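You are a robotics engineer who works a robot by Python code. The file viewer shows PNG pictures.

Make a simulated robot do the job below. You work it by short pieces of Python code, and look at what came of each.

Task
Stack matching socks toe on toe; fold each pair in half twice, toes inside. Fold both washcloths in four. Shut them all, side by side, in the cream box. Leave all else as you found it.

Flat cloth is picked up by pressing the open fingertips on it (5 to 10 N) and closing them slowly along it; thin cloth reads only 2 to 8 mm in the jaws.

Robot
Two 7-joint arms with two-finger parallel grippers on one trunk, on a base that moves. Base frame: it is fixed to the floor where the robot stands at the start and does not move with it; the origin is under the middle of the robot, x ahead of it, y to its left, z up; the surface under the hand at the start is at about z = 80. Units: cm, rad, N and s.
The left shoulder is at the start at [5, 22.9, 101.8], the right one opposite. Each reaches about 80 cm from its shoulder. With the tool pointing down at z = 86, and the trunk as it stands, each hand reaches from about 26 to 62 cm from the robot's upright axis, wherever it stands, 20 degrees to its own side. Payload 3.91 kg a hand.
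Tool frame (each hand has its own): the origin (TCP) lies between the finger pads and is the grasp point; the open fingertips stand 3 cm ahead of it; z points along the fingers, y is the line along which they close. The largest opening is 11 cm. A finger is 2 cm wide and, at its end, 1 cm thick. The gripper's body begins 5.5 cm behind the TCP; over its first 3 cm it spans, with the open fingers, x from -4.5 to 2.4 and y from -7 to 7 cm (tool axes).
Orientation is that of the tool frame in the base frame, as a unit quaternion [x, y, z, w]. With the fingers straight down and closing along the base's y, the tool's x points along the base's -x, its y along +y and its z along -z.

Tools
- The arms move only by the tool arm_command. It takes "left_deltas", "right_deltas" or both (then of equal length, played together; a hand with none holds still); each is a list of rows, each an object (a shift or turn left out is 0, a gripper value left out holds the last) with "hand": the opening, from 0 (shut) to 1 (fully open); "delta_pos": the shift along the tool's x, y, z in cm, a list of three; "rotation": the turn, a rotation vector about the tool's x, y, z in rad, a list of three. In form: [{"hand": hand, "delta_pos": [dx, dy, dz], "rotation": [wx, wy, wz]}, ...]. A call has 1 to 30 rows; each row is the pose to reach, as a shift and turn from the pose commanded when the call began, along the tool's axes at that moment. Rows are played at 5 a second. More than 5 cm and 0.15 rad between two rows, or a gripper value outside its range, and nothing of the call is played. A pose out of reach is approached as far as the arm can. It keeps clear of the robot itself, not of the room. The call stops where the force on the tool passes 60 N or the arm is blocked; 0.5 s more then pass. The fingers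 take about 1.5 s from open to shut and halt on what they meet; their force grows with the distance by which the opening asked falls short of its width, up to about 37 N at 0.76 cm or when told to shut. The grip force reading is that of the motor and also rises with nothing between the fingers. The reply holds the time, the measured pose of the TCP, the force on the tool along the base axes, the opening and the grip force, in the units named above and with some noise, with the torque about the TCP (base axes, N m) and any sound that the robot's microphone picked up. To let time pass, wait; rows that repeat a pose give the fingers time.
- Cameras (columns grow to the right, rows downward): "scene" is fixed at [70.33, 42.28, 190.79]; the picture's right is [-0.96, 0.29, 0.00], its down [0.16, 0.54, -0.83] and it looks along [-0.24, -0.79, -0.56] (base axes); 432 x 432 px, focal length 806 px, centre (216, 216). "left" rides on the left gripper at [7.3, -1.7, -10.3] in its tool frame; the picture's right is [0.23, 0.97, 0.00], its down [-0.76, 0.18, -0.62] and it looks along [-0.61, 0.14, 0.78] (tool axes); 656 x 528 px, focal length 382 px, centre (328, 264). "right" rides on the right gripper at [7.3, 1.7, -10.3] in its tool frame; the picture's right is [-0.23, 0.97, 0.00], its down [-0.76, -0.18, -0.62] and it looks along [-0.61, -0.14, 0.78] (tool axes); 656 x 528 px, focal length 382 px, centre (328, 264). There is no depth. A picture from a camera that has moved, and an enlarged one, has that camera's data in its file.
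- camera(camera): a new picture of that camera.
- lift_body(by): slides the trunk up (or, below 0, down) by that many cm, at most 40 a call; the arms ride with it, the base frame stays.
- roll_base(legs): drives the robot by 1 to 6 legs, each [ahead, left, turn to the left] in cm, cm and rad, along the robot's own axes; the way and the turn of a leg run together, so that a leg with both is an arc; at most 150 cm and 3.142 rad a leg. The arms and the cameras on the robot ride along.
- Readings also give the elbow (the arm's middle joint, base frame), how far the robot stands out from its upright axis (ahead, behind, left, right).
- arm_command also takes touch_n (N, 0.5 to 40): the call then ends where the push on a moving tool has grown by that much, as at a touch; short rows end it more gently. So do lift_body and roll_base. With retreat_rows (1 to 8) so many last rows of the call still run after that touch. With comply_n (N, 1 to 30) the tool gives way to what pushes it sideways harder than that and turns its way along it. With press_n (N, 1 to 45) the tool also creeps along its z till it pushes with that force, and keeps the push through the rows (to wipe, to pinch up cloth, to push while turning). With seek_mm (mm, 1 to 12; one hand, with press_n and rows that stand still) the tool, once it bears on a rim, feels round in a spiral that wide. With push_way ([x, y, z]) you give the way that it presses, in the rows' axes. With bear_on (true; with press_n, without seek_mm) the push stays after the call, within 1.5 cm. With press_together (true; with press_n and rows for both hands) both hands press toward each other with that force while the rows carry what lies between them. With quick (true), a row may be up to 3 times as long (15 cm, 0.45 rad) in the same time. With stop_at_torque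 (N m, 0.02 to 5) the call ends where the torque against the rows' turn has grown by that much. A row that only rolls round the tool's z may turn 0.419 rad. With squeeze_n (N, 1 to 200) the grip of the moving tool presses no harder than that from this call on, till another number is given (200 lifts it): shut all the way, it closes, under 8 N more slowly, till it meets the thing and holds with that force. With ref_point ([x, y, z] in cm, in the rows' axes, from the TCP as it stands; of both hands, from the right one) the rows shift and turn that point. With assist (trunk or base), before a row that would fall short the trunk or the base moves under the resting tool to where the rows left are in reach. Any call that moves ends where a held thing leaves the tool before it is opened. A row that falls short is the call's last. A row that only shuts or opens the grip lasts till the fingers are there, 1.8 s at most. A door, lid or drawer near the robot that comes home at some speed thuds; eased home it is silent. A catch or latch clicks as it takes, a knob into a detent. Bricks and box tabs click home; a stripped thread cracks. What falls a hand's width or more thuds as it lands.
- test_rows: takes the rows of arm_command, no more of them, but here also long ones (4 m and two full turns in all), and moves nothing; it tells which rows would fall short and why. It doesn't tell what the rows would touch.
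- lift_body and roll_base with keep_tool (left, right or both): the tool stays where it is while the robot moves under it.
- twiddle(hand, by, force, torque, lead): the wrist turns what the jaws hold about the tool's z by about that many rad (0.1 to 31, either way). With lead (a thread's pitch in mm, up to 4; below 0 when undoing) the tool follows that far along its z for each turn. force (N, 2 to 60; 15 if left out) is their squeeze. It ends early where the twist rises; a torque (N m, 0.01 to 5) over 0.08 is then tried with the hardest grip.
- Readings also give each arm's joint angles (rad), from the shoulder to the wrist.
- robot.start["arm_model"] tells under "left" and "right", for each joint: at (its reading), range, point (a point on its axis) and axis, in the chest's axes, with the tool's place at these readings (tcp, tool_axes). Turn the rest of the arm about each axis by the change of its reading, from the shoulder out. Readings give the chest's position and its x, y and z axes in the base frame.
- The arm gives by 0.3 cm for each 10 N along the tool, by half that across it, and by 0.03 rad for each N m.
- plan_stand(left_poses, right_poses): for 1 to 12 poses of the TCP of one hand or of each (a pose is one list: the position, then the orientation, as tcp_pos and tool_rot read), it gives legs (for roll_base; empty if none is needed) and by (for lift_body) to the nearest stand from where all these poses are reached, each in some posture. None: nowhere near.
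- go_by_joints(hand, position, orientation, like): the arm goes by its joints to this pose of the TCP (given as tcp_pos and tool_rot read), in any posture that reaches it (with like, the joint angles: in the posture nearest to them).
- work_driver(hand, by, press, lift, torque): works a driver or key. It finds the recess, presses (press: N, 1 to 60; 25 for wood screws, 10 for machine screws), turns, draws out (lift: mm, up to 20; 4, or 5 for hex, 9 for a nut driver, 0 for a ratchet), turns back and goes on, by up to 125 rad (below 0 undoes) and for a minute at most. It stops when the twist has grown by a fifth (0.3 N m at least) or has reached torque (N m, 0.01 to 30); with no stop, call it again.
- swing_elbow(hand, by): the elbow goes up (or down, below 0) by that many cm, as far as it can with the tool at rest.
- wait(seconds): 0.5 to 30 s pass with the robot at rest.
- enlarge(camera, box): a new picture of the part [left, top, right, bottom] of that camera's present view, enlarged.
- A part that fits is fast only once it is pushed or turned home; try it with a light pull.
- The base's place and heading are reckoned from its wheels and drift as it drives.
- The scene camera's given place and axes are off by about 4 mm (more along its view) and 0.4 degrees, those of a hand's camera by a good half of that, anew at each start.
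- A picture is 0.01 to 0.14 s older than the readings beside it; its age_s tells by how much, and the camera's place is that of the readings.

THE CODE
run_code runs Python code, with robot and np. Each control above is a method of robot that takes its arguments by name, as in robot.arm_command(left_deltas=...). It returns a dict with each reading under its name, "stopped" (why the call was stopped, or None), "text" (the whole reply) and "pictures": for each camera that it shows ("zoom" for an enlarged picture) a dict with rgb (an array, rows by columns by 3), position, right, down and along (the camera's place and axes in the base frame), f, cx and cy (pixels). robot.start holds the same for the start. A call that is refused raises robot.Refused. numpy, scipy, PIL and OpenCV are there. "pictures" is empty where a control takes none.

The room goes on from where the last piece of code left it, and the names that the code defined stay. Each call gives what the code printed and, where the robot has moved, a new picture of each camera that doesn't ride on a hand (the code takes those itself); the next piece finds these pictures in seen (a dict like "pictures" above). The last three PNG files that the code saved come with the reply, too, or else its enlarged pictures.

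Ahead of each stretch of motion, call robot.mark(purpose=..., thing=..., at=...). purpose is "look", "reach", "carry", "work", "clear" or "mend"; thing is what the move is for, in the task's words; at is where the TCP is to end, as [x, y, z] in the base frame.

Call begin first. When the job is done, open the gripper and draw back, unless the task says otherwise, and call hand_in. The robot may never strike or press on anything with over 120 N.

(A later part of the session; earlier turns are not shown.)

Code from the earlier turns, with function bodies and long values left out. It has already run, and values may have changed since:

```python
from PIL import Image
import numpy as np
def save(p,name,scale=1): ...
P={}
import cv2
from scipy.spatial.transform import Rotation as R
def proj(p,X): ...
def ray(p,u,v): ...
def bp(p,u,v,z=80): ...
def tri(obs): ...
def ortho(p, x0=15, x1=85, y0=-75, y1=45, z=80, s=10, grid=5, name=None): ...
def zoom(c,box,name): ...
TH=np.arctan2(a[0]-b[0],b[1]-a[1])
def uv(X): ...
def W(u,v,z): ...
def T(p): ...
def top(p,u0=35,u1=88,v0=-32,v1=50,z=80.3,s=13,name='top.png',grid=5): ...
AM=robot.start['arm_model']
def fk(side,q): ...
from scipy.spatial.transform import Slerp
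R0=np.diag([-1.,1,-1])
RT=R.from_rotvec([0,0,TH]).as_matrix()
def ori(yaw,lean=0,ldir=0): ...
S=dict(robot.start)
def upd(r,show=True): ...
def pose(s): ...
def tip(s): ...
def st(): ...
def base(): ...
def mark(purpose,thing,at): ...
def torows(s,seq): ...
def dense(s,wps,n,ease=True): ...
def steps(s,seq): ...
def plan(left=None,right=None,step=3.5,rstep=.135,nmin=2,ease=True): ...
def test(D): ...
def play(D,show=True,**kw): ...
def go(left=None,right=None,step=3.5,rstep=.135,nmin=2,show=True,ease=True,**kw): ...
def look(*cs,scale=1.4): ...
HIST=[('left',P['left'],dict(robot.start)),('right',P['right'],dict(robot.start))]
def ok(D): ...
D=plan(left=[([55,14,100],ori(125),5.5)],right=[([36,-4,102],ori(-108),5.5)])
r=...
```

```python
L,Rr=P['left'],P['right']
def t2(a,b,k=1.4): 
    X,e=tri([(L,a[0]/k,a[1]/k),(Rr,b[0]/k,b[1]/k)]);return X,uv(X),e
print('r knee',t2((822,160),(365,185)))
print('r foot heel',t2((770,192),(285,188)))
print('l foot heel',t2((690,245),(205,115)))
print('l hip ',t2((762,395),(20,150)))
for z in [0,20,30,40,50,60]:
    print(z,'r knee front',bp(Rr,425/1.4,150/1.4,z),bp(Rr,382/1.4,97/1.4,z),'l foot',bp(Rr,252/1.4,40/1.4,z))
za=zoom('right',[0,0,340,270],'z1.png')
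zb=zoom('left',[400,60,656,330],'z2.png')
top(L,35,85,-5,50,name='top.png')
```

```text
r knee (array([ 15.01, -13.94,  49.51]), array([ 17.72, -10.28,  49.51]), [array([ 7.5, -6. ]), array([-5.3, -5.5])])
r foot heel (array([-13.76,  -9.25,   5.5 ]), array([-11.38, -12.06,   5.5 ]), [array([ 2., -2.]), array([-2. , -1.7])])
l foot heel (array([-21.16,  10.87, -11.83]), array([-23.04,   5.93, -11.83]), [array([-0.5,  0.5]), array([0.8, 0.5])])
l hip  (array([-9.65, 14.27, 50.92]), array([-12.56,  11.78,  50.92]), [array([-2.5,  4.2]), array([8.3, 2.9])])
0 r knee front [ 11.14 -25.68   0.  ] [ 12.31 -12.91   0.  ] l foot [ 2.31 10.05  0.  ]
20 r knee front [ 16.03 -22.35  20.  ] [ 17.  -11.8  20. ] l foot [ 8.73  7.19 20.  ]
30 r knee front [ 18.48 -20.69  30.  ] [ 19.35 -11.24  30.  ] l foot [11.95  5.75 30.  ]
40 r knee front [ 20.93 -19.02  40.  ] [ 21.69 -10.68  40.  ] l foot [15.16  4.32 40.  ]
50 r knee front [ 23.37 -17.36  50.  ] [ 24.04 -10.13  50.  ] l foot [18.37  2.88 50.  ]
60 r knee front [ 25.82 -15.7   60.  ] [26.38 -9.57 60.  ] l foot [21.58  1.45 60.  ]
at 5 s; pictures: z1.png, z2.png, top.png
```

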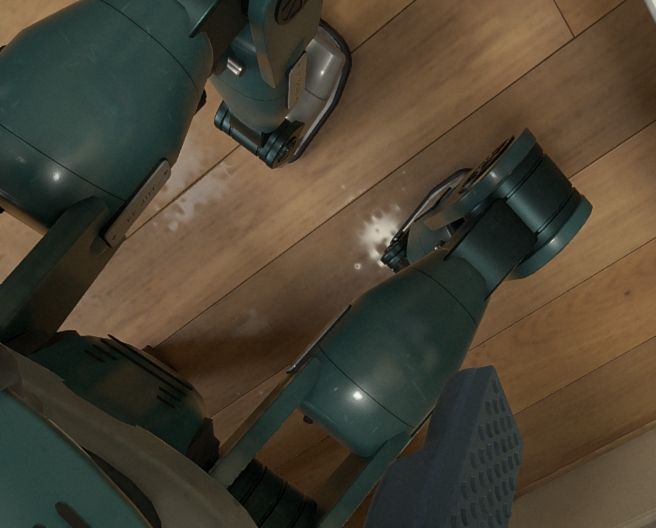

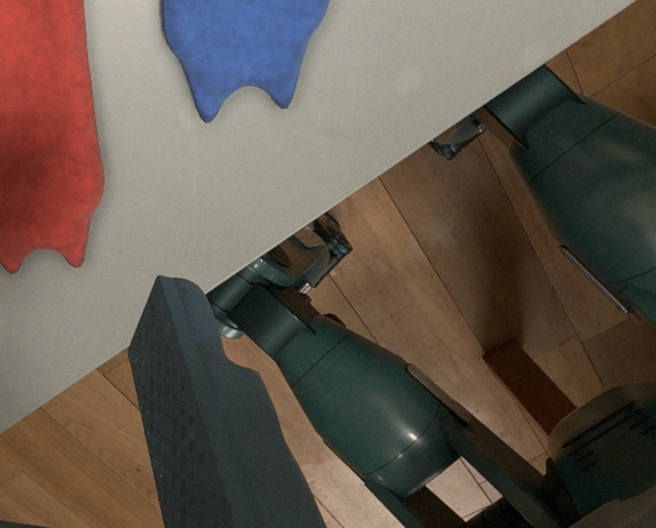

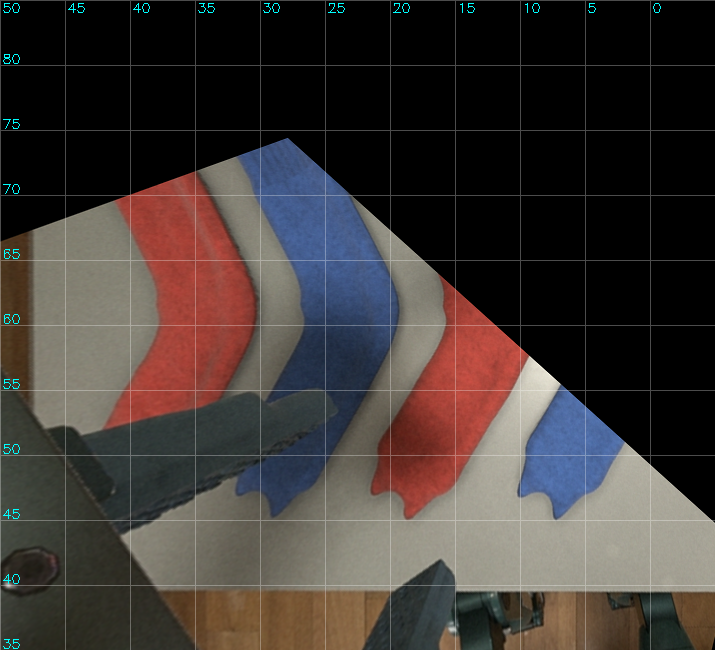

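```python
def Rz(d): return R.from_rotvec([0,0,np.radians(d)]).as_matrix()
def asif(wps,ub,vb,hb=0,dz=0):
    b,h=base();M=Rz(h-hb);out=[]
    for w in wps:
        out.append((M@(np.array(w[0],float)-[ub,vb,dz])+[b[0],b[1],0],M@w[1]))
    return out
def testw(left=None,right=None,stand=None,show=True):
    H={k:v for k,v in dict(left=left,right=right).items() if v is not None};kw={}
    for s,w in H.items():
        if stand is not None: w=asif(w,*stand)
        kw[s+'_deltas']=torows(s,[(np.array(x[0],float)-3*x[1][:,2],x[1],None) for x in w])
    r=robot.test_rows(**kw)
    if show: print(stand,r['text'][:500])
    return 'every row is in reach' in r['text']
for stand in [(17,11),(16,14),(16,20),(14,22,-20),(14,18,-15)]:
    print('---')
    for v0 in [0,11]:
        Lw=[([72.8,5.2+v0,88],ori(115)),([72.8,5.2+v0,80.3],ori(115)),([72.8,5.2+v0+15,90],ori(115)),([72.8,27.1+v0,80.6],ori(115))]
        Rw=[([51.1,5.8+v0,88],ori(-118)),([51.1,5.8+v0,80.3],ori(-118)),([51.1,5.8+v0+15,90],ori(-118)),([51.1,27.7+v0,80.6],ori(-118))]
        testw(Lw,Rw,stand)
```

```text
---
(17, 11) right hand would fall short: row 1, 2, 3, 4 (row 1: joint 2 at its end (1 is at the shoulder); short by 7.8 cm and 0.035 rad; another posture of the arm reaches the last pose; with assist the robot looks for a place from which the rows are in reach)
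(17, 11) right hand would fall short: row 1, 2, 3, 4 (row 1: joint 2 at its end (1 is at the shoulder); short by 19.2 cm and 0.052 rad; no clear posture reaches the last pose from here; it does with the base 7.1 cm ahead and 7.1 to the left; it does with the tool turned by [0.506, 0.157, 0.0] rad about the base axes; with assist the robot looks for a place from which the rows are in reach)
---
(16, 14) right hand would fall short: row 1, 2, 3, 4 (row 1: joint 1, 2 at its end (1 is at the shoulder); short by 1.2 cm and 0.0 rad; another posture of the arm reaches the last pose; with assist the robot looks for a place from which the rows are in reach)
(16, 14) right hand would fall short: row 1, 2, 3, 4 (row 1: joint 2 at its end (1 is at the shoulder); short by 16.6 cm and 0.035 rad; no clear posture reaches the last pose from here; it does with the base 7.1 cm ahead and 7.1 to the left; it does with the tool turned by [0.244, 0.07, 0.0] rad about the base axes; with assist the robot looks for a place from which the rows are in reach)
---
(16, 20) left hand would fall short: row 1, 2, 3 (row 1: joint 2 at its end (1 is at the shoulder); short by 10.2 cm and 0.017 rad; another posture of the arm reaches the last pose; with assist the robot looks for a place from which the rows are in reach)
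right hand would fall short: row 3, 4 (row 3: joint 1, 2 at its end (1 is at the shoulder); short by 11.9 cm and 0.0 rad; another posture of the arm reaches the last pose; with assist the robot looks for a place from which the rows are in reach)
(16, 20) right hand would fall short: row 1, 2, 3, 4 (row 1: joint 2 at its end (1 is at the shoulder); short by 10.9 cm and 0.035 rad; another posture of the arm reaches the last pose; with assist the robot looks for a place from which the rows are in reach)
---
(14, 22, -20) right hand would fall short: row 1, 2, 3, 4 (row 1: joint 2 at its end (1 is at the shoulder); short by 13.3 cm and 0.297 rad; another posture of the arm reaches the last pose; with assist the robot looks for a place from which the rows are in reach)
(14, 22, -20) right hand would fall short: row 1, 2, 3, 4 (row 1: joint 2 at its end (1 is at the shoulder); short by 21.2 cm and 0.349 rad; no clear posture reaches the last pose from here; it does with the base 0.0 cm ahead and 10.0 to the left; it does with the tool turned by [0.419, 0.314, 0.0] rad about the base axes; with assist the robot looks for a place from which the rows are in reach)
---
(14, 18, -15) right hand would fall short: row 1, 2, 3, 4 (row 1: joint 2 at its end (1 is at the shoulder); short by 13.1 cm and 0.227 rad; another posture of the arm reaches the last pose; with assist the robot looks for a place from which the rows are in reach)
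(14, 18, -15) right hand would fall short: row 1, 2, 3, 4 (row 1: joint 2 at its end (1 is at the shoulder); short by 21.6 cm and 0.262 rad; no clear posture reaches the last pose from here; it does with the base 0.0 cm ahead and 10.0 to the left; it does with the tool turned by [0.436, 0.279, 0.0] rad about the base axes; with assist the robot looks for a place from which the rows are in reach)
at 5 s; pictures: scene
```

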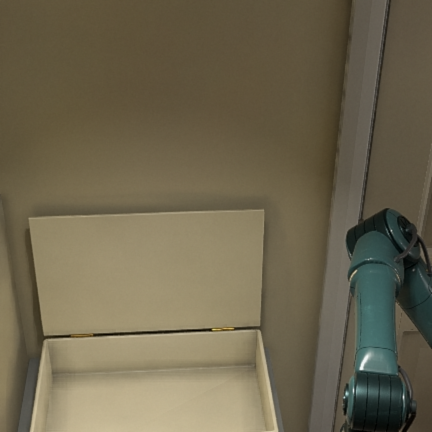

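```python
from scipy.optimize import least_squares
LIM=np.array(AM['left']['range'])
def chest(stand=None):
    if stand is None:
        return uv(np.array(S['chest position'])),RT.T@np.array(S['chest axes']).T
    return np.array([stand[0],stand[1],101.83+(stand[3] if len(stand)>3 else 0)]),Rz(stand[2] if len(stand)>2 else 0)
def ik(s,tipp,Rm,seed,stand=None,wq=.02,ez=None):
    c,C=chest(stand);p=C.T@(np.array(tipp,float)-3*Rm[:,2]-c);Rc=C.T@Rm;seed=np.clip(seed,LIM[:,0]+1e-3,LIM[:,1]-1e-3)
    def f(q):
        a,B,pts,_=fk(s,q)
        e=[a-p,20*R.from_matrix(B.T@Rc).as_rotvec(),wq*(q-seed)]
        if ez is not None: e.append([.05*(pts[3][2]-ez)])
        return np.concatenate(e)
    r=least_squares(f,seed,bounds=(LIM[:,0],LIM[:,1]),max_nfev=60)
    a,B,pts,_=fk(s,r.x)
    return r.x,np.linalg.norm(r.fun[:6]),pts@C.T+c
def segd(a,b,c,d):
    t=np.linspace(0,1,15)[:,None];A=a+(b-a)*t;B=c+(d-c)*t
    return np.linalg.norm(A[:,None]-B[None],axis=2).min()
sL=np.array([1.8,.2,-1.9,1.,1.9,-1.57,0]);sR=np.array([1.8,.2,1.9,1.,-1.9,-1.57,0])
for s,q in[('left',sL),('right',sR)]: print(fk(s,q)[:2])
for stand in [(17,8,0),(16,14,0),(16,20,0),(14,22,-20)]:
    print('---',stand)
    for v in [5.5,16.5,27.5,38.5]:
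        a=ik('left',[72.8,v,80.3],ori(-65),sL,stand,ez=6);b=ik('right',[51.1,v,80.3],ori(62),sR,stand,ez=6)
        print(v,a[0],round(a[1],2),b[0],round(b[1],2),'gap',round(min(segd(a[2][3],a[2][5],b[2][3],b[2][5]),segd(a[2][3],a[2][1],b[2][3],b[2][5])),1))
```

```text
(array([ 57.04,   9.94, -15.13]), array([[-0.73,  0.68, -0.07],
       [ 0.67,  0.73,  0.08],
       [ 0.11,  0.01, -0.99]]))
(array([ 48.48, -53.24, -17.11]), array([[-0.42,  0.91, -0.02],
       [ 0.89,  0.42,  0.19],
       [ 0.18,  0.07, -0.98]]))
--- (17, 8, 0)
5.5 [ 1.8  -0.08 -2.04  0.89  2.06 -1.35 -0.28] 0.0 [ 2.27 -0.4   2.57  2.06 -1.84 -1.39 -2.3 ] 21.2 gap 29.4
16.5 [ 1.79  0.27 -1.95  1.19  1.9  -1.36 -0.29] 0.0 [ 1.5  -0.4   2.57  0.03 -2.16 -1.99 -0.63] 21.29 gap 11.0
27.5 [ 1.82  0.53 -1.98  1.3   1.85 -1.37 -0.43] 0.0 [ 1.47 -0.4   2.57  0.03 -1.96 -1.85 -0.64] 25.13 gap 21.0
38.5 [ 1.86  0.73 -2.05  1.28  1.86 -1.37 -0.67] 0.0 [ 1.42 -0.4   2.57  0.03 -1.8  -1.72 -0.7 ] 31.1 gap 31.9
--- (16, 14, 0)
5.5 [ 1.74 -0.4  -2.32  0.41  2.39 -1.42 -0.45] 0.04 [ 2.32 -0.4   2.57  2.07 -1.89 -1.28 -2.27] 16.45 gap 24.9
16.5 [ 1.79  0.06 -2.01  0.98  2.   -1.36 -0.31] 0.0 [ 1.51 -0.4   2.57  0.03 -2.29 -2.01 -0.64] 19.68 gap 6.1
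27.5 [ 1.8   0.37 -1.97  1.2   1.89 -1.36 -0.38] 0.0 [ 1.49 -0.4   2.57  0.03 -2.07 -1.91 -0.63] 22.01 gap 14.9
38.5 [ 1.83  0.6  -2.02  1.25  1.87 -1.37 -0.56] 0.0 [ 1.46 -0.4   2.57  0.03 -1.89 -1.78 -0.67] 27.04 gap 25.6
--- (16, 20, 0)
5.5 [ 1.58 -0.4  -1.59  0.44  1.59 -1.48 -0.3 ] 2.56 [ 2.38 -0.4   2.57  2.14 -1.94 -1.15 -2.29] 11.93 gap 24.0
16.5 [ 1.81 -0.17 -2.15  0.76  2.19 -1.35 -0.35] 0.0 [ 2.24 -0.4   2.57  1.95 -1.89 -1.4  -2.19] 20.27 gap 27.6
27.5 [ 1.79  0.21 -1.97  1.1   1.93 -1.36 -0.32] 0.0 [ 1.51 -0.4   2.57  0.03 -2.19 -1.98 -0.63] 20.33 gap 9.6
38.5 [ 1.81  0.48 -1.98  1.24  1.88 -1.37 -0.45] 0.0 [ 1.48 -0.4   2.57  0.03 -1.98 -1.85 -0.64] 24.02 gap 19.7
--- (14, 22, -20)
5.5 [ 1.81 -0.07 -2.29  0.68  2.3  -1.34 -0.21] 0.0 [ 1.54 -0.4   2.57  0.03 -2.45 -2.01 -1.02] 15.64 gap 5.1
16.5 [ 1.8   0.39 -1.98  1.19  1.9  -1.36 -0.06] 0.0 [ 1.52 -0.4   2.57  0.03 -2.2  -1.96 -0.98] 19.11 gap 15.7
27.5 [ 1.85  0.71 -1.99  1.44  1.81 -1.37 -0.13] 0.0 [ 1.47 -0.4   2.57  0.03 -1.98 -1.89 -0.98] 25.15 gap 27.0
38.5 [ 1.95  0.98 -2.1   1.55  1.79 -1.37 -0.3 ] 0.0 [ 1.39 -0.4   2.57  0.03 -1.81 -1.8  -1.03] 32.59 gap 38.5
at 5 s; pictures: none, as the robot has not moved
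```

```python
sR=sL.copy()
for stand in [(17,8,0),(16,14,0),(16,20,0),(14,22,-20),(15,28,0)]:
    print('---',stand)
    for v in [5.5,16.5,27.5,38.5]:
        a=ik('left',[72.8,v,80.3],ori(-65),sL,stand,ez=6);b=ik('right',[51.1,v,80.3],ori(62),sR,stand,ez=6)
        print(v,a[0],round(a[1],2),b[0],round(b[1],2),'gap',round(min(segd(a[2][3],a[2][5],b[2][3],b[2][5]),segd(a[2][3],a[2][1],b[2][3],b[2][5])),1))
```

```text
--- (17, 8, 0)
5.5 [ 1.8  -0.08 -2.04  0.89  2.06 -1.35 -0.28] 0.0 [ 1.79  0.36 -1.77  2.03  1.7  -1.38  0.56] 0.0 gap 15.8
16.5 [ 1.79  0.27 -1.95  1.19  1.9  -1.36 -0.29] 0.0 [ 1.78  0.   -1.74  1.72  1.75 -1.37  0.6 ] 0.0 gap 15.5
27.5 [ 1.82  0.53 -1.98  1.3   1.85 -1.37 -0.43] 0.0 [ 1.8  -0.37 -1.78  1.27  1.86 -1.37  0.5 ] 0.0 gap 13.3
38.5 [ 1.86  0.73 -2.05  1.28  1.86 -1.37 -0.67] 0.0 [ 1.57 -0.4  -1.57  1.2   1.56 -1.34  0.52] 6.85 gap 17.7
--- (16, 14, 0)
5.5 [ 1.74 -0.4  -2.32  0.41  2.39 -1.42 -0.45] 0.04 [ 1.81  0.56 -1.81  2.12  1.69 -1.38  0.44] 0.0 gap 13.1
16.5 [ 1.79  0.06 -2.01  0.98  2.   -1.36 -0.31] 0.0 [ 1.78  0.2  -1.76  1.87  1.73 -1.38  0.56] 0.0 gap 15.3
27.5 [ 1.8   0.37 -1.97  1.2   1.89 -1.36 -0.38] 0.0 [ 1.78 -0.16 -1.76  1.51  1.8  -1.37  0.54] 0.0 gap 14.2
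38.5 [ 1.83  0.6  -2.02  1.25  1.87 -1.37 -0.56] 0.0 [ 1.59 -0.4  -1.58  1.17  1.59 -1.48  0.49] 2.52 gap 14.1
--- (16, 20, 0)
5.5 [ 1.58 -0.4  -1.59  0.44  1.59 -1.48 -0.3 ] 2.56 [ 1.85  0.77 -1.86  2.2   1.68 -1.38  0.31] 0.0 gap 15.2
16.5 [ 1.81 -0.17 -2.15  0.76  2.19 -1.35 -0.35] 0.0 [ 1.79  0.39 -1.78  2.02  1.7  -1.38  0.51] 0.0 gap 14.8
27.5 [ 1.79  0.21 -1.97  1.1   1.93 -1.36 -0.32] 0.0 [ 1.78  0.04 -1.75  1.72  1.75 -1.37  0.57] 0.0 gap 15.0
38.5 [ 1.81  0.48 -1.98  1.24  1.88 -1.37 -0.45] 0.0 [ 1.8  -0.33 -1.78  1.29  1.86 -1.37  0.48] 0.0 gap 13.0
--- (14, 22, -20)
5.5 [ 1.81 -0.07 -2.29  0.68  2.3  -1.34 -0.21] 0.0 [ 1.79  0.35 -1.8   1.81  1.74 -1.37 -0.01] 0.0 gap 16.8
16.5 [ 1.8   0.39 -1.98  1.19  1.9  -1.36 -0.06] 0.0 [ 1.78  0.03 -1.76  1.67  1.76 -1.37  0.16] 0.0 gap 18.5
27.5 [ 1.85  0.71 -1.99  1.44  1.81 -1.37 -0.13] 0.0 [ 1.79 -0.31 -1.75  1.39  1.83 -1.37  0.22] 0.0 gap 17.7
38.5 [ 1.95  0.98 -2.1   1.55  1.79 -1.37 -0.3 ] 0.0 [ 1.58 -0.4  -1.57  1.33  1.57 -1.39  0.3 ] 5.27 gap 21.5
--- (15, 28, 0)
5.5 [ 1.57 -0.4  -1.58  0.56  1.56 -1.32 -0.17] 7.39 [ 1.96  1.02 -2.    2.21  1.68 -1.38  0.05] 0.0 gap 17.0
16.5 [ 1.59 -0.4  -1.6   0.35  1.61 -1.51 -0.38] 1.65 [ 1.83  0.66 -1.83  2.13  1.69 -1.38  0.35] 0.0 gap 13.7
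27.5 [ 1.8  -0.09 -2.12  0.8   2.15 -1.35 -0.38] 0.0 [ 1.78  0.29 -1.77  1.92  1.72 -1.38  0.51] 0.0 gap 14.3
38.5 [ 1.8   0.26 -1.99  1.09  1.94 -1.36 -0.39] 0.0 [ 1.78 -0.06 -1.76  1.59  1.78 -1.37  0.53] 0.0 gap 14.0
at 5 s; pictures: none, as the robot has not moved
```

```python
def joints_to(s,tipp,Rm,like):
    p=np.array(tipp,float)-3*Rm[:,2]
    r=robot.go_by_joints(hand=s,position=[float(x) for x in W(*p)],orientation=[float(x) for x in R.from_matrix(RT@Rm).as_quat()],like=[float(x) for x in like])
    upd(r);return r
stand=(16,10,0)
(lp,lR),(rp,rR)=asif([([72,5.2,93],ori(-65)),([51.1,5.8,93],ori(62))],*stand)
ql=ik('left',lp,lR,sL,ez=12);qr=ik('right',rp,rR,sR,ez=14);print(lp,ql[:2],rp,qr[:2])
mark('reach','blue sock',lp+[0,0,3])
try:
    r=joints_to('left',lp,lR,ql[0]);print(r['text'][:300])
except robot.Refused as e: print('refused',e)
```

```text
[55.66  7.58 93.  ] (array([ 2.03, -0.27, -2.27,  0.59,  2.48, -1.56, -0.45]), np.float64(0.0002906186947963618)) [35.15  3.51 93.  ] (array([ 2.08,  0.43, -1.68,  1.94,  2.04, -1.51,  0.39]), np.float64(2.9627794778897334e-05))
t 11.1 stopped None
  left tcp [55.63  7.61 96.01] tip [55.63  7.61 93.01] z [-0. -0. -1.] y [ 0.79  0.61 -0.  ] F [-0.12  0.08  0.3 ] w 5.48 g 0.0 
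      q [ 1.99 -0.24 -2.1   0.59  2.31 -1.59 -0.41] elb [ 28.72  20.75 113.  ]
  right tcp [ 35.94  -4.01 104.99] tip [ 35.95  -4.01 101.99] z [ 0.  0. -1.] y [ 0.95 -0.31  0.  ] F [0.13 0.34 0.1 ] w 5.46 g 0.0 
      q [-0.56  2.56  1.14  1.92 -0.75  1.51  0.09] elb [ 27.98 -33.04 124.2 ]
clock: 11.1
left_tcp_pos: [55.94, -4.86, 96.01]
left_tool_rot: [0.536, 0.844, -0.001, 0.0]
left_ft_force: [-0.1, 0.1, 0.3]
left_wrist_torque: [-0.01, -0.02, 0.0]
left_gripper_width: 5.48
left_grip_force: 0.0
left_joint angles: [1.988, -0.239, -2.105, 0.59, 2.313, -1.593, -0.407]
left_elbow: [32.59,
at 11 s; pictures: scene
```

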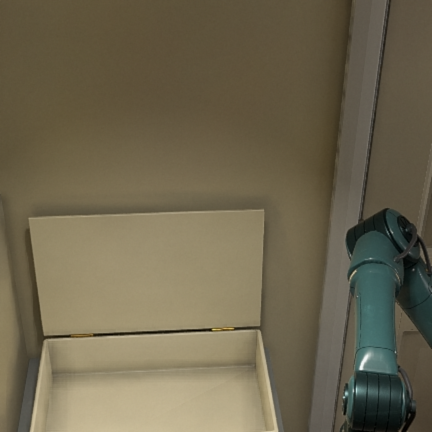

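```python
mark('reach','blue sock',rp+[0,0,3])
try:
    r=joints_to('right',rp,rR,qr[0]);print(r['text'][:300])
except robot.Refused as e: print('refused',e)
look('left','right')
```

```text
refused it found no way there; nothing moved
at 11 s; pictures: scene, left.png, right.png
```

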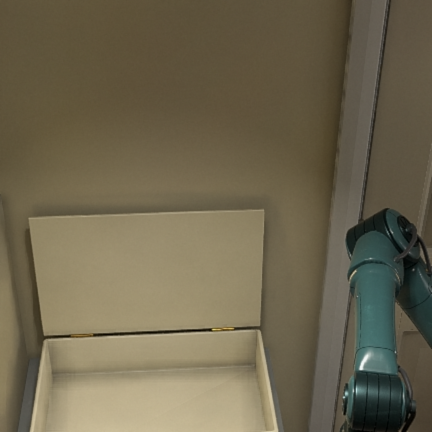

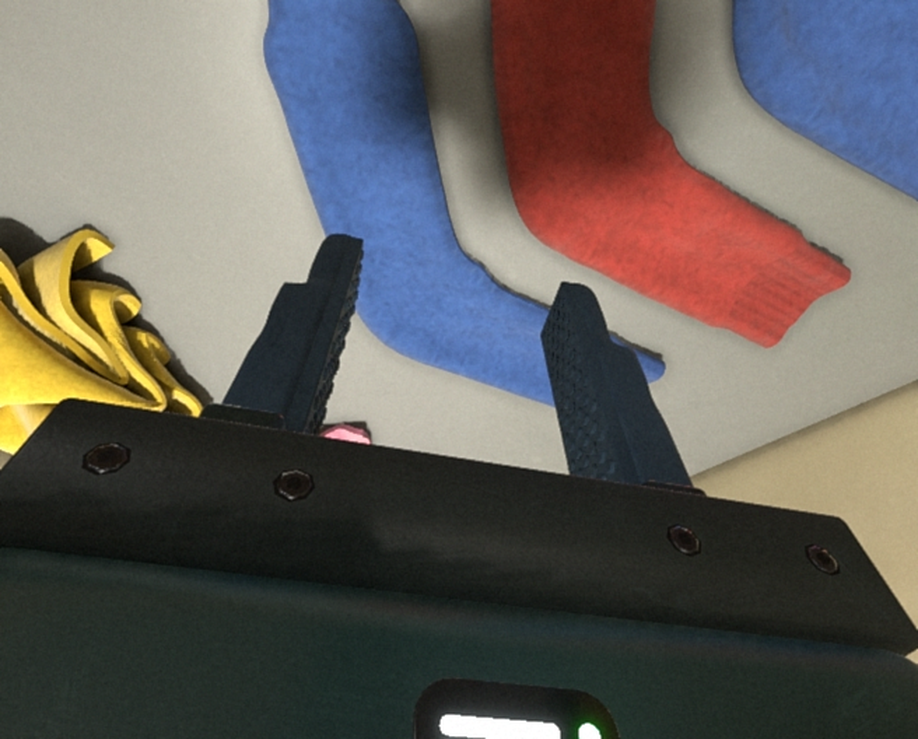

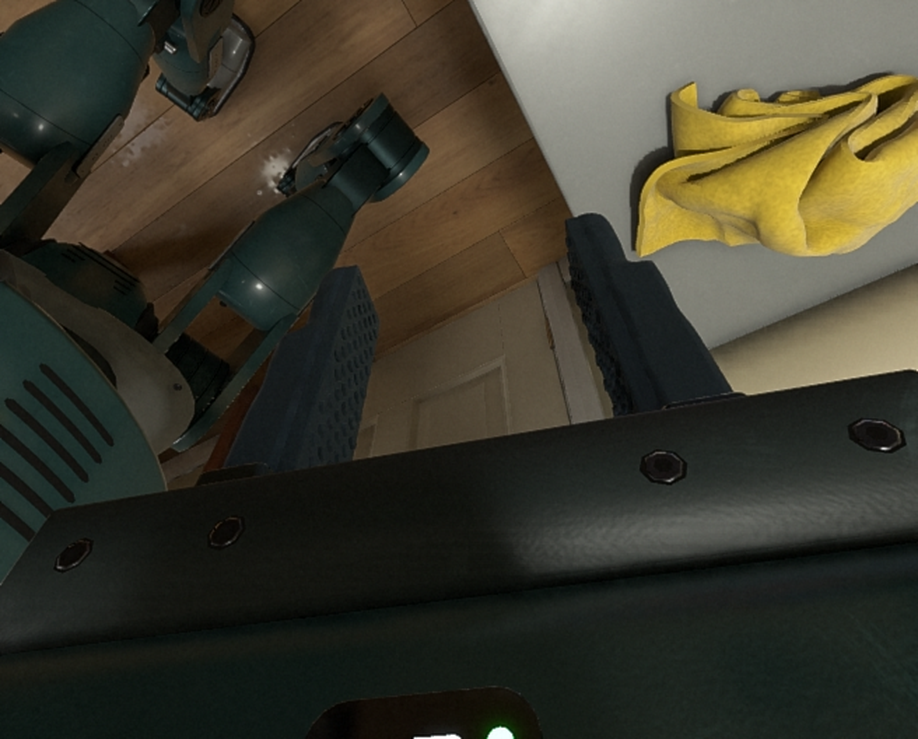

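```python
print('wall',uv(bp(P['right'],400/1.4,345/1.4,0)),uv(bp(P['right'],545/1.4,275/1.4,0)))
q0=np.array(S['right_joint angles'])
def jpath(s,q0,q1):
    ps=np.array([fk(s,q0+(q1-q0)*t)[0] for t in np.linspace(0,1,21)])
    a,b=ps[0],ps[-1];d=b-a;t=np.clip((ps-a)@d/(d@d),0,1)
    return np.linalg.norm(ps-a-t[:,None]*d,axis=1).max(),min(a[2],b[2])-ps[:,2].min(),ps
print(jpath('right',q0,qr[0])[:2])
res=[]
for x in [30,38,46]:
  for y in [-15,-25,-35,-45]:
    for z in [96,104]:
      for nm,seed in [('B',sR),('A',np.array([1.8,.6,-1.8,1.7,-1.4,1.5,-1.]))]:
        for yaw in ([0,60] if nm=='B' else [-90,-20]):
          for ez in [5,20]:
            q,e,_=ik('right',[x,y,z],ori(yaw),seed,stand=(0,0,0),ez=ez)
            if e<.05:
                dv,sk,ps=jpath('right',q0,q);res.append((round(dv,1),round(sk,1),nm,x,y,z,yaw,ez,q))
for nm in 'AB':
    for r_ in sorted([r for r in res if r[2]==nm],key=lambda r:r[0]+max(0,r[1]-4)*3)[:8]: print(r_)
```

```text
wall [-16.66 -60.79   0.  ] [ 25.26 -61.82   0.  ]
(np.float64(34.89952440435599), np.float64(0.0))
(np.float64(5.1), np.float64(0.0), 'A', 30, -45, 96, -90, 20, array([ 0.33,  2.31, -0.32,  1.97, -0.89,  1.4 , -1.48]))
(np.float64(5.1), np.float64(0.0), 'A', 30, -45, 96, -20, 20, array([ 0.33,  2.31, -0.32,  1.97, -0.89,  1.4 , -2.7 ]))
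(np.float64(7.3), np.float64(2.2), 'A', 30, -35, 104, -90, 20, array([ 2.97,  1.22, -2.31,  1.98, -0.96,  1.97, -0.86]))
(np.float64(7.3), np.float64(2.2), 'A', 30, -35, 104, -20, 20, array([ 2.97,  1.22, -2.31,  1.98, -0.96,  1.97, -2.08]))
(np.float64(7.5), np.float64(2.0), 'A', 30, -35, 104, -90, 5, array([ 2.86,  1.25, -2.18,  1.98, -0.97,  2.01, -0.83]))
(np.float64(7.5), np.float64(2.0), 'A', 30, -35, 104, -20, 5, array([ 2.86,  1.25, -2.18,  1.98, -0.97,  2.01, -2.05]))
(np.float64(7.7), np.float64(0.0), 'A', 30, -45, 96, -90, 5, array([ 0.69,  1.74, -0.24,  1.97, -1.25,  1.93, -1.19]))
(np.float64(7.7), np.float64(0.0), 'A', 30, -45, 96, -20, 5, array([ 0.69,  1.74, -0.24,  1.97, -1.25,  1.93, -2.41]))
(np.float64(25.3), np.float64(0.6), 'B', 38, -35, 104, 0, 20, array([ 2.92,  0.92, -2.57,  1.73,  2.24, -1.71,  0.47]))
(np.float64(25.3), np.float64(0.6), 'B', 38, -35, 104, 60, 20, array([ 2.92,  0.92, -2.57,  1.73,  2.24, -1.71, -0.58]))
(np.float64(25.2), np.float64(4.2), 'B', 46, -35, 104, 0, 20, array([ 2.65,  0.75, -2.49,  1.41,  2.27, -1.67,  0.33]))
(np.float64(25.2), np.float64(4.2), 'B', 46, -35, 104, 60, 20, array([ 2.65,  0.75, -2.49,  1.41,  2.27, -1.67, -0.72]))
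(np.float64(26.1), np.float64(1.7), 'B', 38, -45, 104, 0, 20, array([ 2.92,  1.09, -2.57,  1.54,  2.05, -1.87,  0.24]))
(np.float64(26.1), np.float64(1.7), 'B', 38, -45, 104, 60, 20, array([ 2.92,  1.09, -2.57,  1.54,  2.05, -1.87, -0.81]))
(np.float64(26.5), np.float64(0.0), 'B', 30, -45, 96, 0, 20, array([ 0.33,  2.31, -0.32,  1.97,  2.25, -1.4 ,  0.09]))
(np.float64(26.5), np.float64(0.0), 'B', 30, -45, 96, 60, 20, array([ 0.33,  2.31, -0.32,  1.97,  2.25, -1.4 , -0.95]))
at 11 s; pictures: none, as the robot has not moved
```

```python
def drive(ub,vb,hb=0,**kw):
    b,h=base();th=np.radians(hb-h);d=Rz(-h-np.degrees(th)/2)@np.array([ub-b[0],vb-b[1],0])/np.sinc(th/2/np.pi)
    r=robot.roll_base(legs=[[float(d[0]),float(d[1]),float(th)]],**kw);upd(r);print('base',base());return r
mark('reach','blue sock',[72,5.2,96])
r=drive(16,10,0);print(r['text'][:200])
look('left','right');top(P['left'],50,88,-25,25,name='top.png')
```

```text
t 12.9 stopped None
  left tcp [72.02  6.14 95.97] tip [72.01  6.14 92.97] z [-0. -0. -1.] y [ 0.9   0.44 -0.  ] F [ 0.02 -0.1   0.  ] w 5.48 g 0.1 
      q [ 1.99 -0.24 -2.1   0.59  2.31 -1.59 -0.41] elb [ 48.28  24.45 112.99]
  right tcp [ 50.33  -1.14 105.01] tip [ 50.34  -1.14 102.01] z [ 0.  0. -1.] y [ 0.87 -0.5   0.  ] F [ 0.41 -0.01  0.  ] w 5.46 g 0.2 
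      q [-0.56  2.56  1.14  1.92 -0.75  1.51  0.09] elb [ 36.53 -27.92 124.2 ]
base (array([16.12,  9.7 ]), np.float64(0.7236629350508412))
clock: 12.9
left_tcp_pos: [71.6, -9.91, 95.97]
left_tool_rot: [0.62, 0.784, -0.001, -0.001]
left_ft_force: [0.0, -0.1, 0.0]
left_wrist_torque: [0.01, 0.0, -0.01]
left_gripper_width: 5.48
left_grip_for
at 13 s; pictures: scene, left.png, right.png, top.png
```

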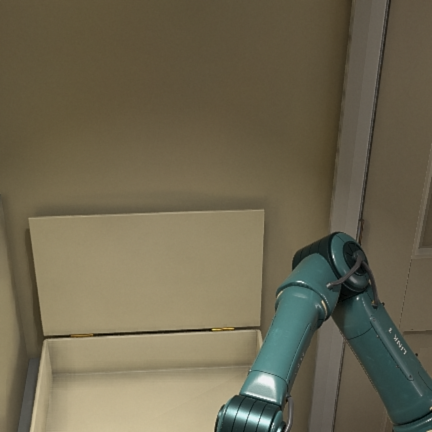

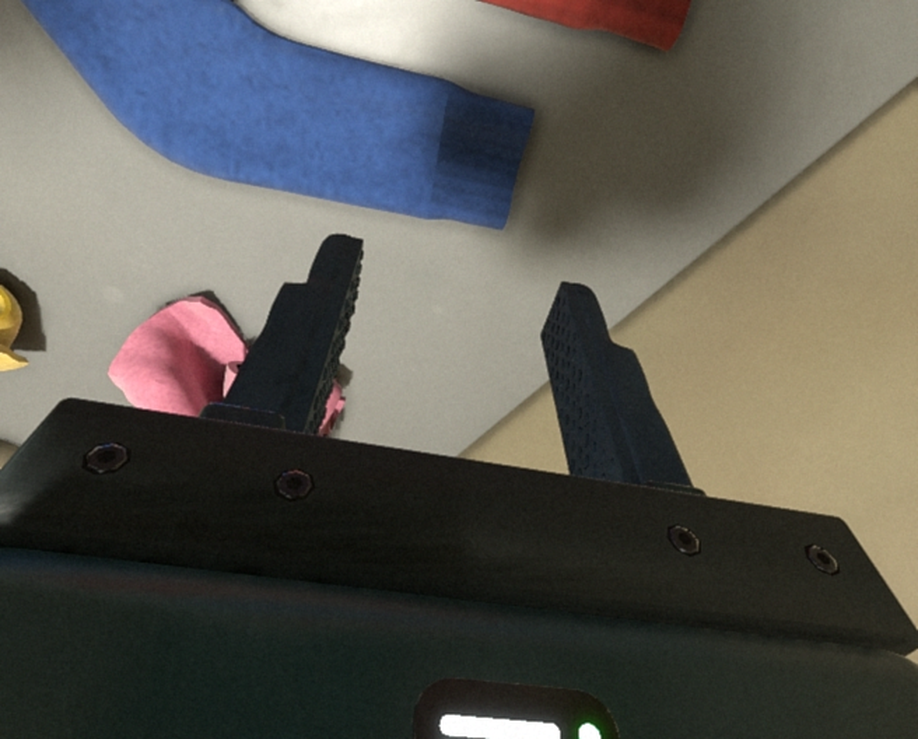

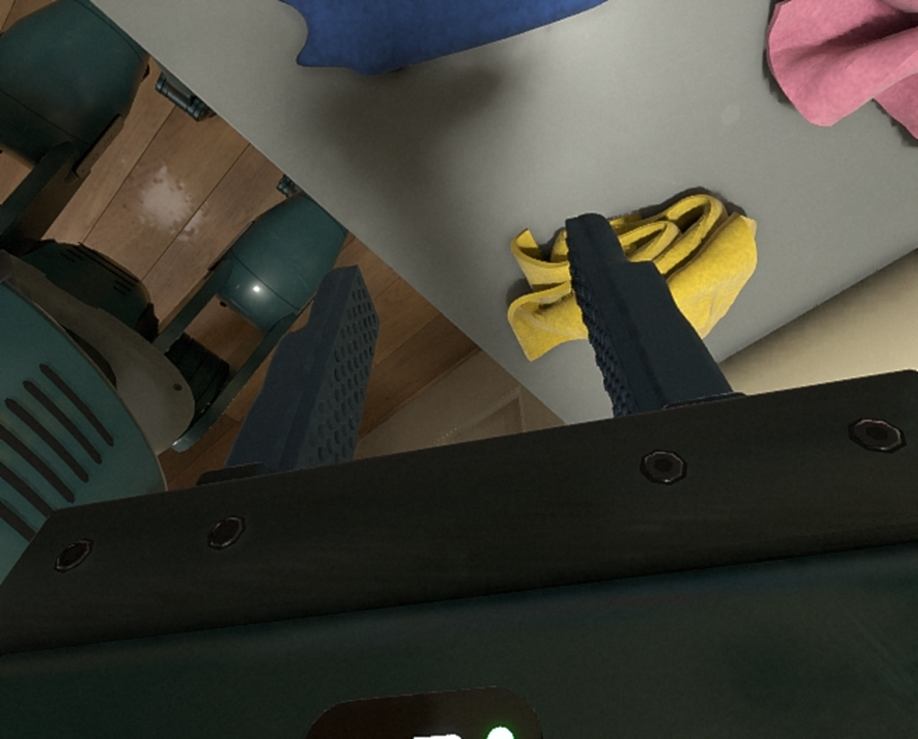

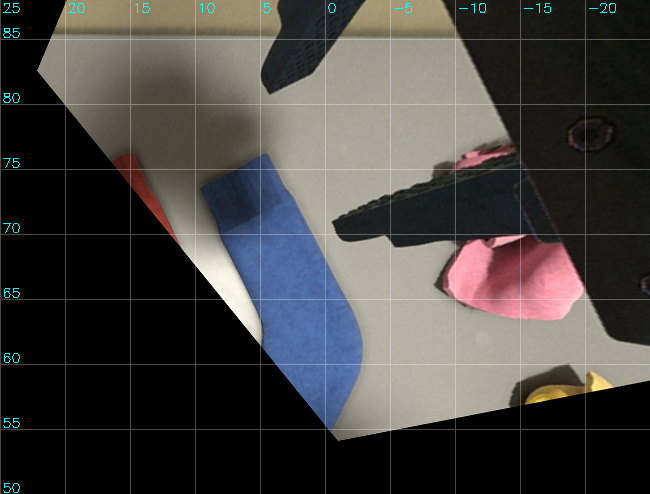

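```python
done=False
for g,yaw in [([52,2,98],62),([54,-6,100],62),([56,-12,100],50),([56,-18,102],40),([56,-24,102],30),([58,-28,104],30)]:
    q,e,_=ik('right',g,ori(yaw),sR,ez=14)
    mark('reach','blue sock',np.array(g)+[0,0,3])
    try:
        r=joints_to('right',g,ori(yaw),q);done=True;print(g);break
    except robot.Refused as ex: print(g,q,'refused',ex)
look('left','right')
```

```text
[52, 2, 98] [ 2.11  0.56 -1.58  1.91  2.09 -1.68  0.31] refused it found no way there; nothing moved
t 19.1 stopped None
  left tcp [72.05  6.16 96.  ] tip [72.05  6.16 93.  ] z [ 0.  0. -1.] y [0.9  0.44 0.  ] F [-0.15 -0.24  0.3 ] w 5.48 g 0.3 
      q [ 1.99 -0.24 -2.1   0.59  2.3  -1.6  -0.41] elb [ 48.37  24.58 112.91]
  right tcp [ 54.    -5.96 102.98] tip [53.99 -5.97 99.98] z [-0. -0. -1.] y [-0.88  0.47  0.  ] F [0.28 0.58 0.1 ] w 5.46 g 0.1 
      q [ 2.15  0.76 -1.61  1.89  2.09 -1.78  0.11] elb [ 41.57 -32.32 114.82]
[54, -6, 100]
at 19 s; pictures: scene, left.png, right.png
```

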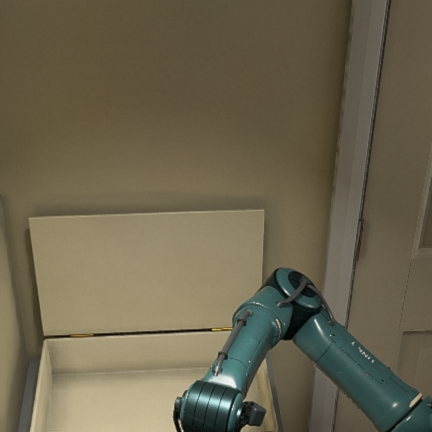

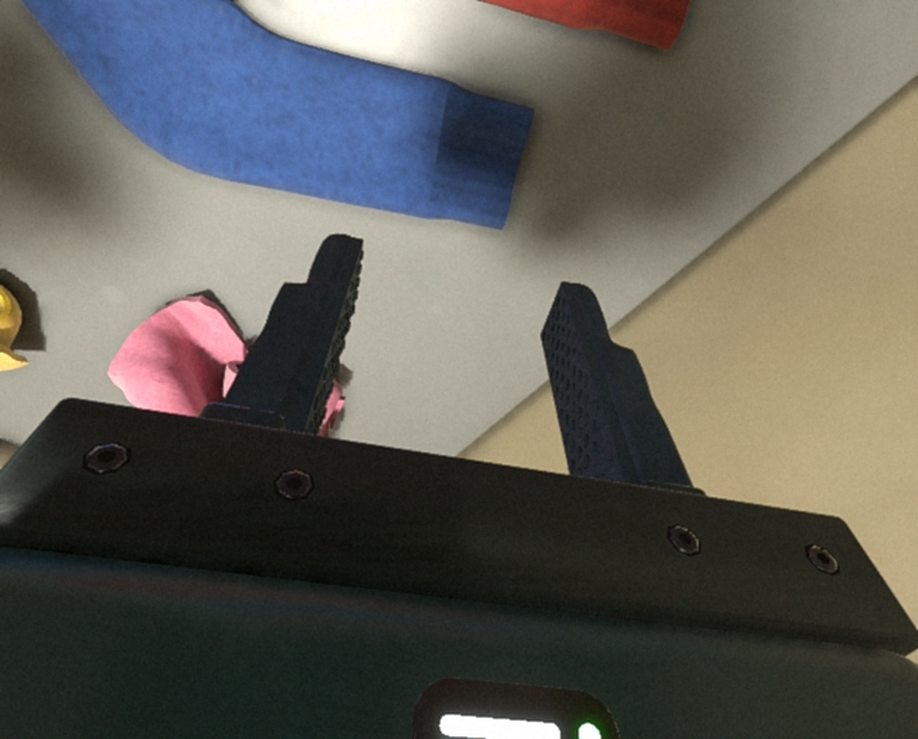

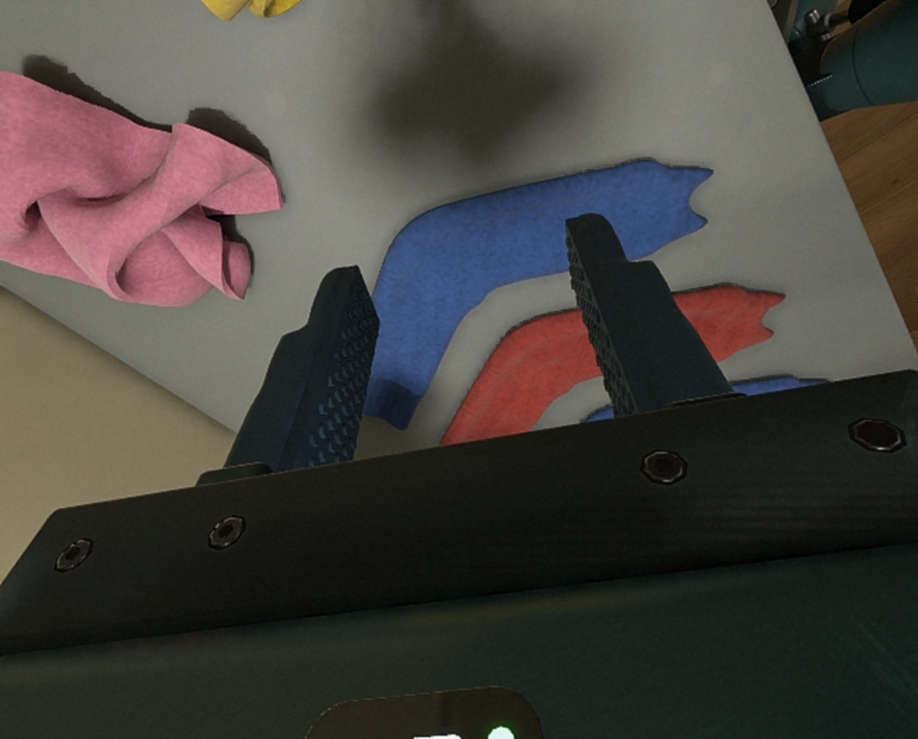

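```python
def fingers(s,p,im,k=1):
    c,Rm=pose(s);w=S[s+'_gripper_width']/2;q=T(p)
    for sg in(-1,1):
        pts=[c+Rm@np.array([x,sg*y,3]) for x,y in[(-1,w),(1,w),(1,w+1),(-1,w+1)]]
        cv2.polylines(im,[np.round(proj(q,np.array(pts))*k).astype(np.int32)],True,(0,255,0),1)
ims=[]
for s in['left','right']:
    z=robot.enlarge(camera=s,box=[190,120,470,280])['pictures']['zoom'];im=z['rgb'].copy();im=np.clip(im.astype(float)*1.6,0,255).astype(np.uint8);fingers(s,z,im);ims.append(im)
Image.fromarray(np.hstack(ims)).save('f.png')
top(P['right'],40,80,-10,25,s=22,name='tr.png')
top(P['left'],55,85,-10,20,s=25,name='tl.png')
```

```text
at 19 s; pictures: f.png, tr.png, tl.png
```

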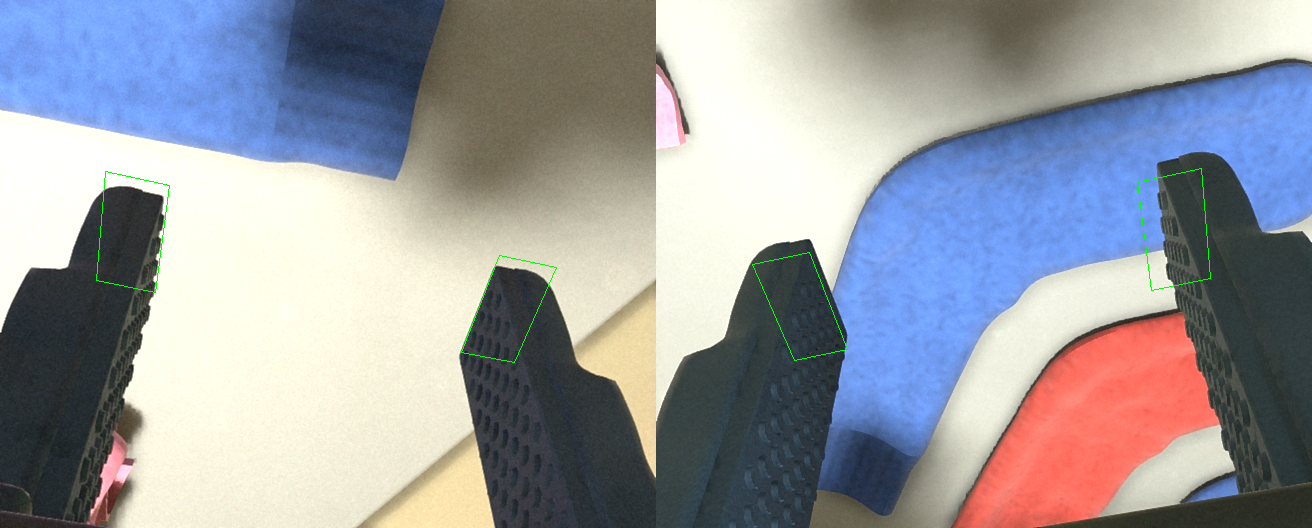

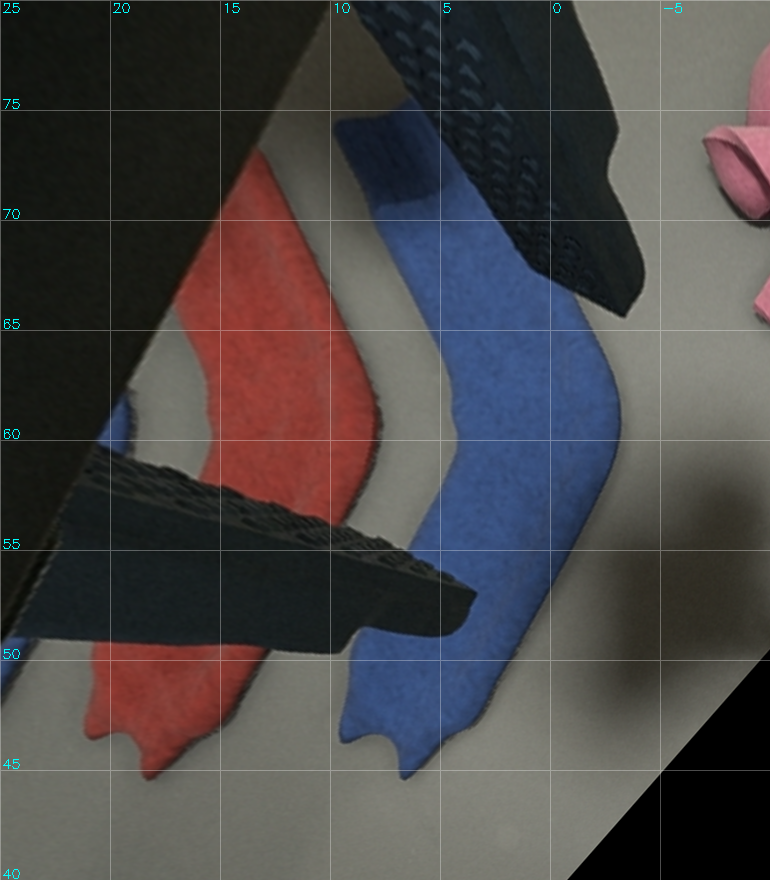

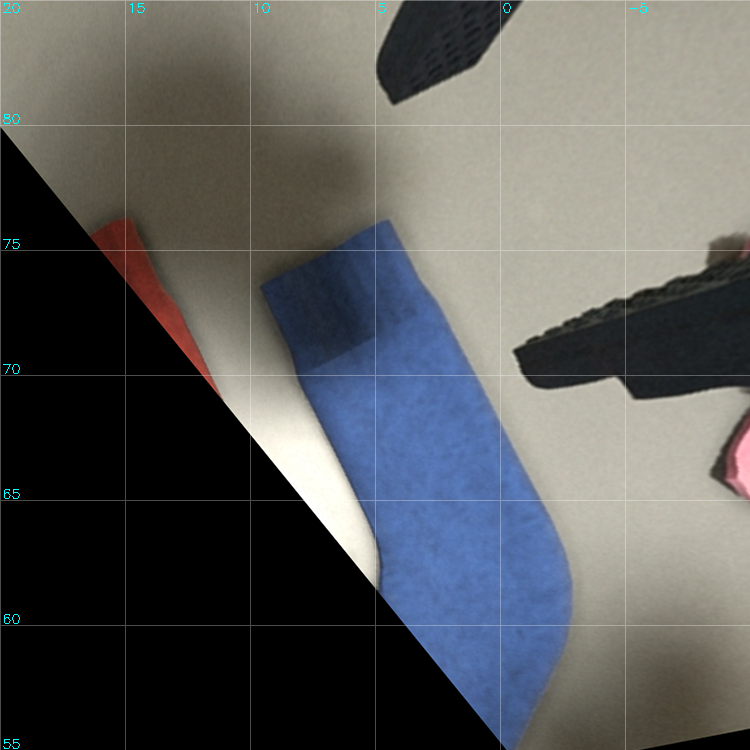

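```python
mark('reach','blue sock',[71.7,5.4,83.3])
D=plan(left=[([71.7,5.4,86],ori(-63.5),4.5),([71.7,5.4,81.5],None,4.5)],right=[([49.9,5.2,88],ori(62),4.5),([49.7,5.9,81.5],None,4.5)])
if ok(D):
    play(D)
    r=robot.arm_command(left_deltas=[{}]*7,right_deltas=[{}]*7,press_n=6);upd(r);print(r['text'])
    look('left','right')
```

```text
9 rows; every row is in reach
t 21.4 stopped None
  left tcp [71.68  5.36 84.44] tip [71.68  5.36 81.44] z [ 0.  0. -1.] y [0.9  0.44 0.  ] F [ 0.02 -0.1   0.4 ] w 4.48 g 0.1 
      q [ 1.82 -0.2  -2.12  0.76  2.19 -1.37 -0.3 ] elb [ 50.15  25.7  108.29]
  right tcp [49.72  5.91 84.49] tip [49.74  5.92 81.49] z [ 0.01  0.   -1.  ] y [-0.89  0.46 -0.  ] F [ 0.2   0.46 -0.1 ] w 4.46 g 0.1 
      q [ 1.88  0.43 -1.82  2.1   1.75 -1.33  0.54] elb [ 49.23 -23.52 110.2 ]
t 23.0 stopped None
  left tcp [71.69  5.35 83.14] tip [71.69  5.35 80.14] z [ 0. -0. -1.] y [0.9  0.44 0.  ] F [-0.04  0.2   5.2 ] w 4.48 g 0.0 
      q [ 1.8  -0.2  -2.12  0.76  2.17 -1.35 -0.29] elb [ 50.26  25.71 107.58]
  right tcp [49.74  5.89 83.36] tip [49.76  5.9  80.36] z [ 0.01  0.   -1.  ] y [-0.89  0.46 -0.01] F [ 0.47 -1.64  8.8 ] w 4.46 g 0.0 
      q [ 1.86  0.43 -1.84  2.1   1.72 -1.31  0.55] elb [ 49.47 -23.34 109.61]
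clock: 23.0
left_tcp_pos: [71.1, -10.61, 83.14]
left_tool_rot: [0.618, 0.786, 0.0, 0.001]
left_ft_force: [0.0, 0.2, 5.2]
left_mean force: [0.08, -0.02, 1.01]
left_wrist_torque: [0.01, 0.04, 0.0]
left_gripper_width: 4.48
left_grip_force: 0.0
left_joint angles: [1.798, -0.202, -2.122, 0.761, 2.168, -1.349, -0.291]
left_elbow: [54.7, 13.98, 107.58]
right_tcp_pos: [49.81, -5.24, 83.36]
right_tool_rot: [-0.419, 0.908, -0.001, 0.004]
right_ft_force: [0.1, -1.7, 8.8]
right_mean force: [0.51, 0.05, 1.05]
right_wrist_torque: [-0.01, 0.11, 0.0]
right_gripper_width: 4.46
right_grip_force: 0.0
right_joint angles: [1.857, 0.429, -1.838, 2.101, 1.719, -1.312, 0.548]
right_elbow: [43.1, -33.69, 109.61]
left joints allow a turn about the tool's z of: [2.793, -3.316]
right joints allow a turn about the tool's z of: [2.443, -3.491]
trunk travel left (down, up): [-23.9, 26.4]
robot x, y, heading: [17.91, 5.92, -0.21]
stands out: [62.0, 30.0, 30.0, 40.0]
chest position: [17.81, 6.41, 101.88]
chest axes: [[0.9785, -0.2062, 0.0008], [0.2062, 0.9785, 0.0], [-0.0008, 0.0002, 1.0]]
at 23 s; pictures: scene, left.png, right.png
```

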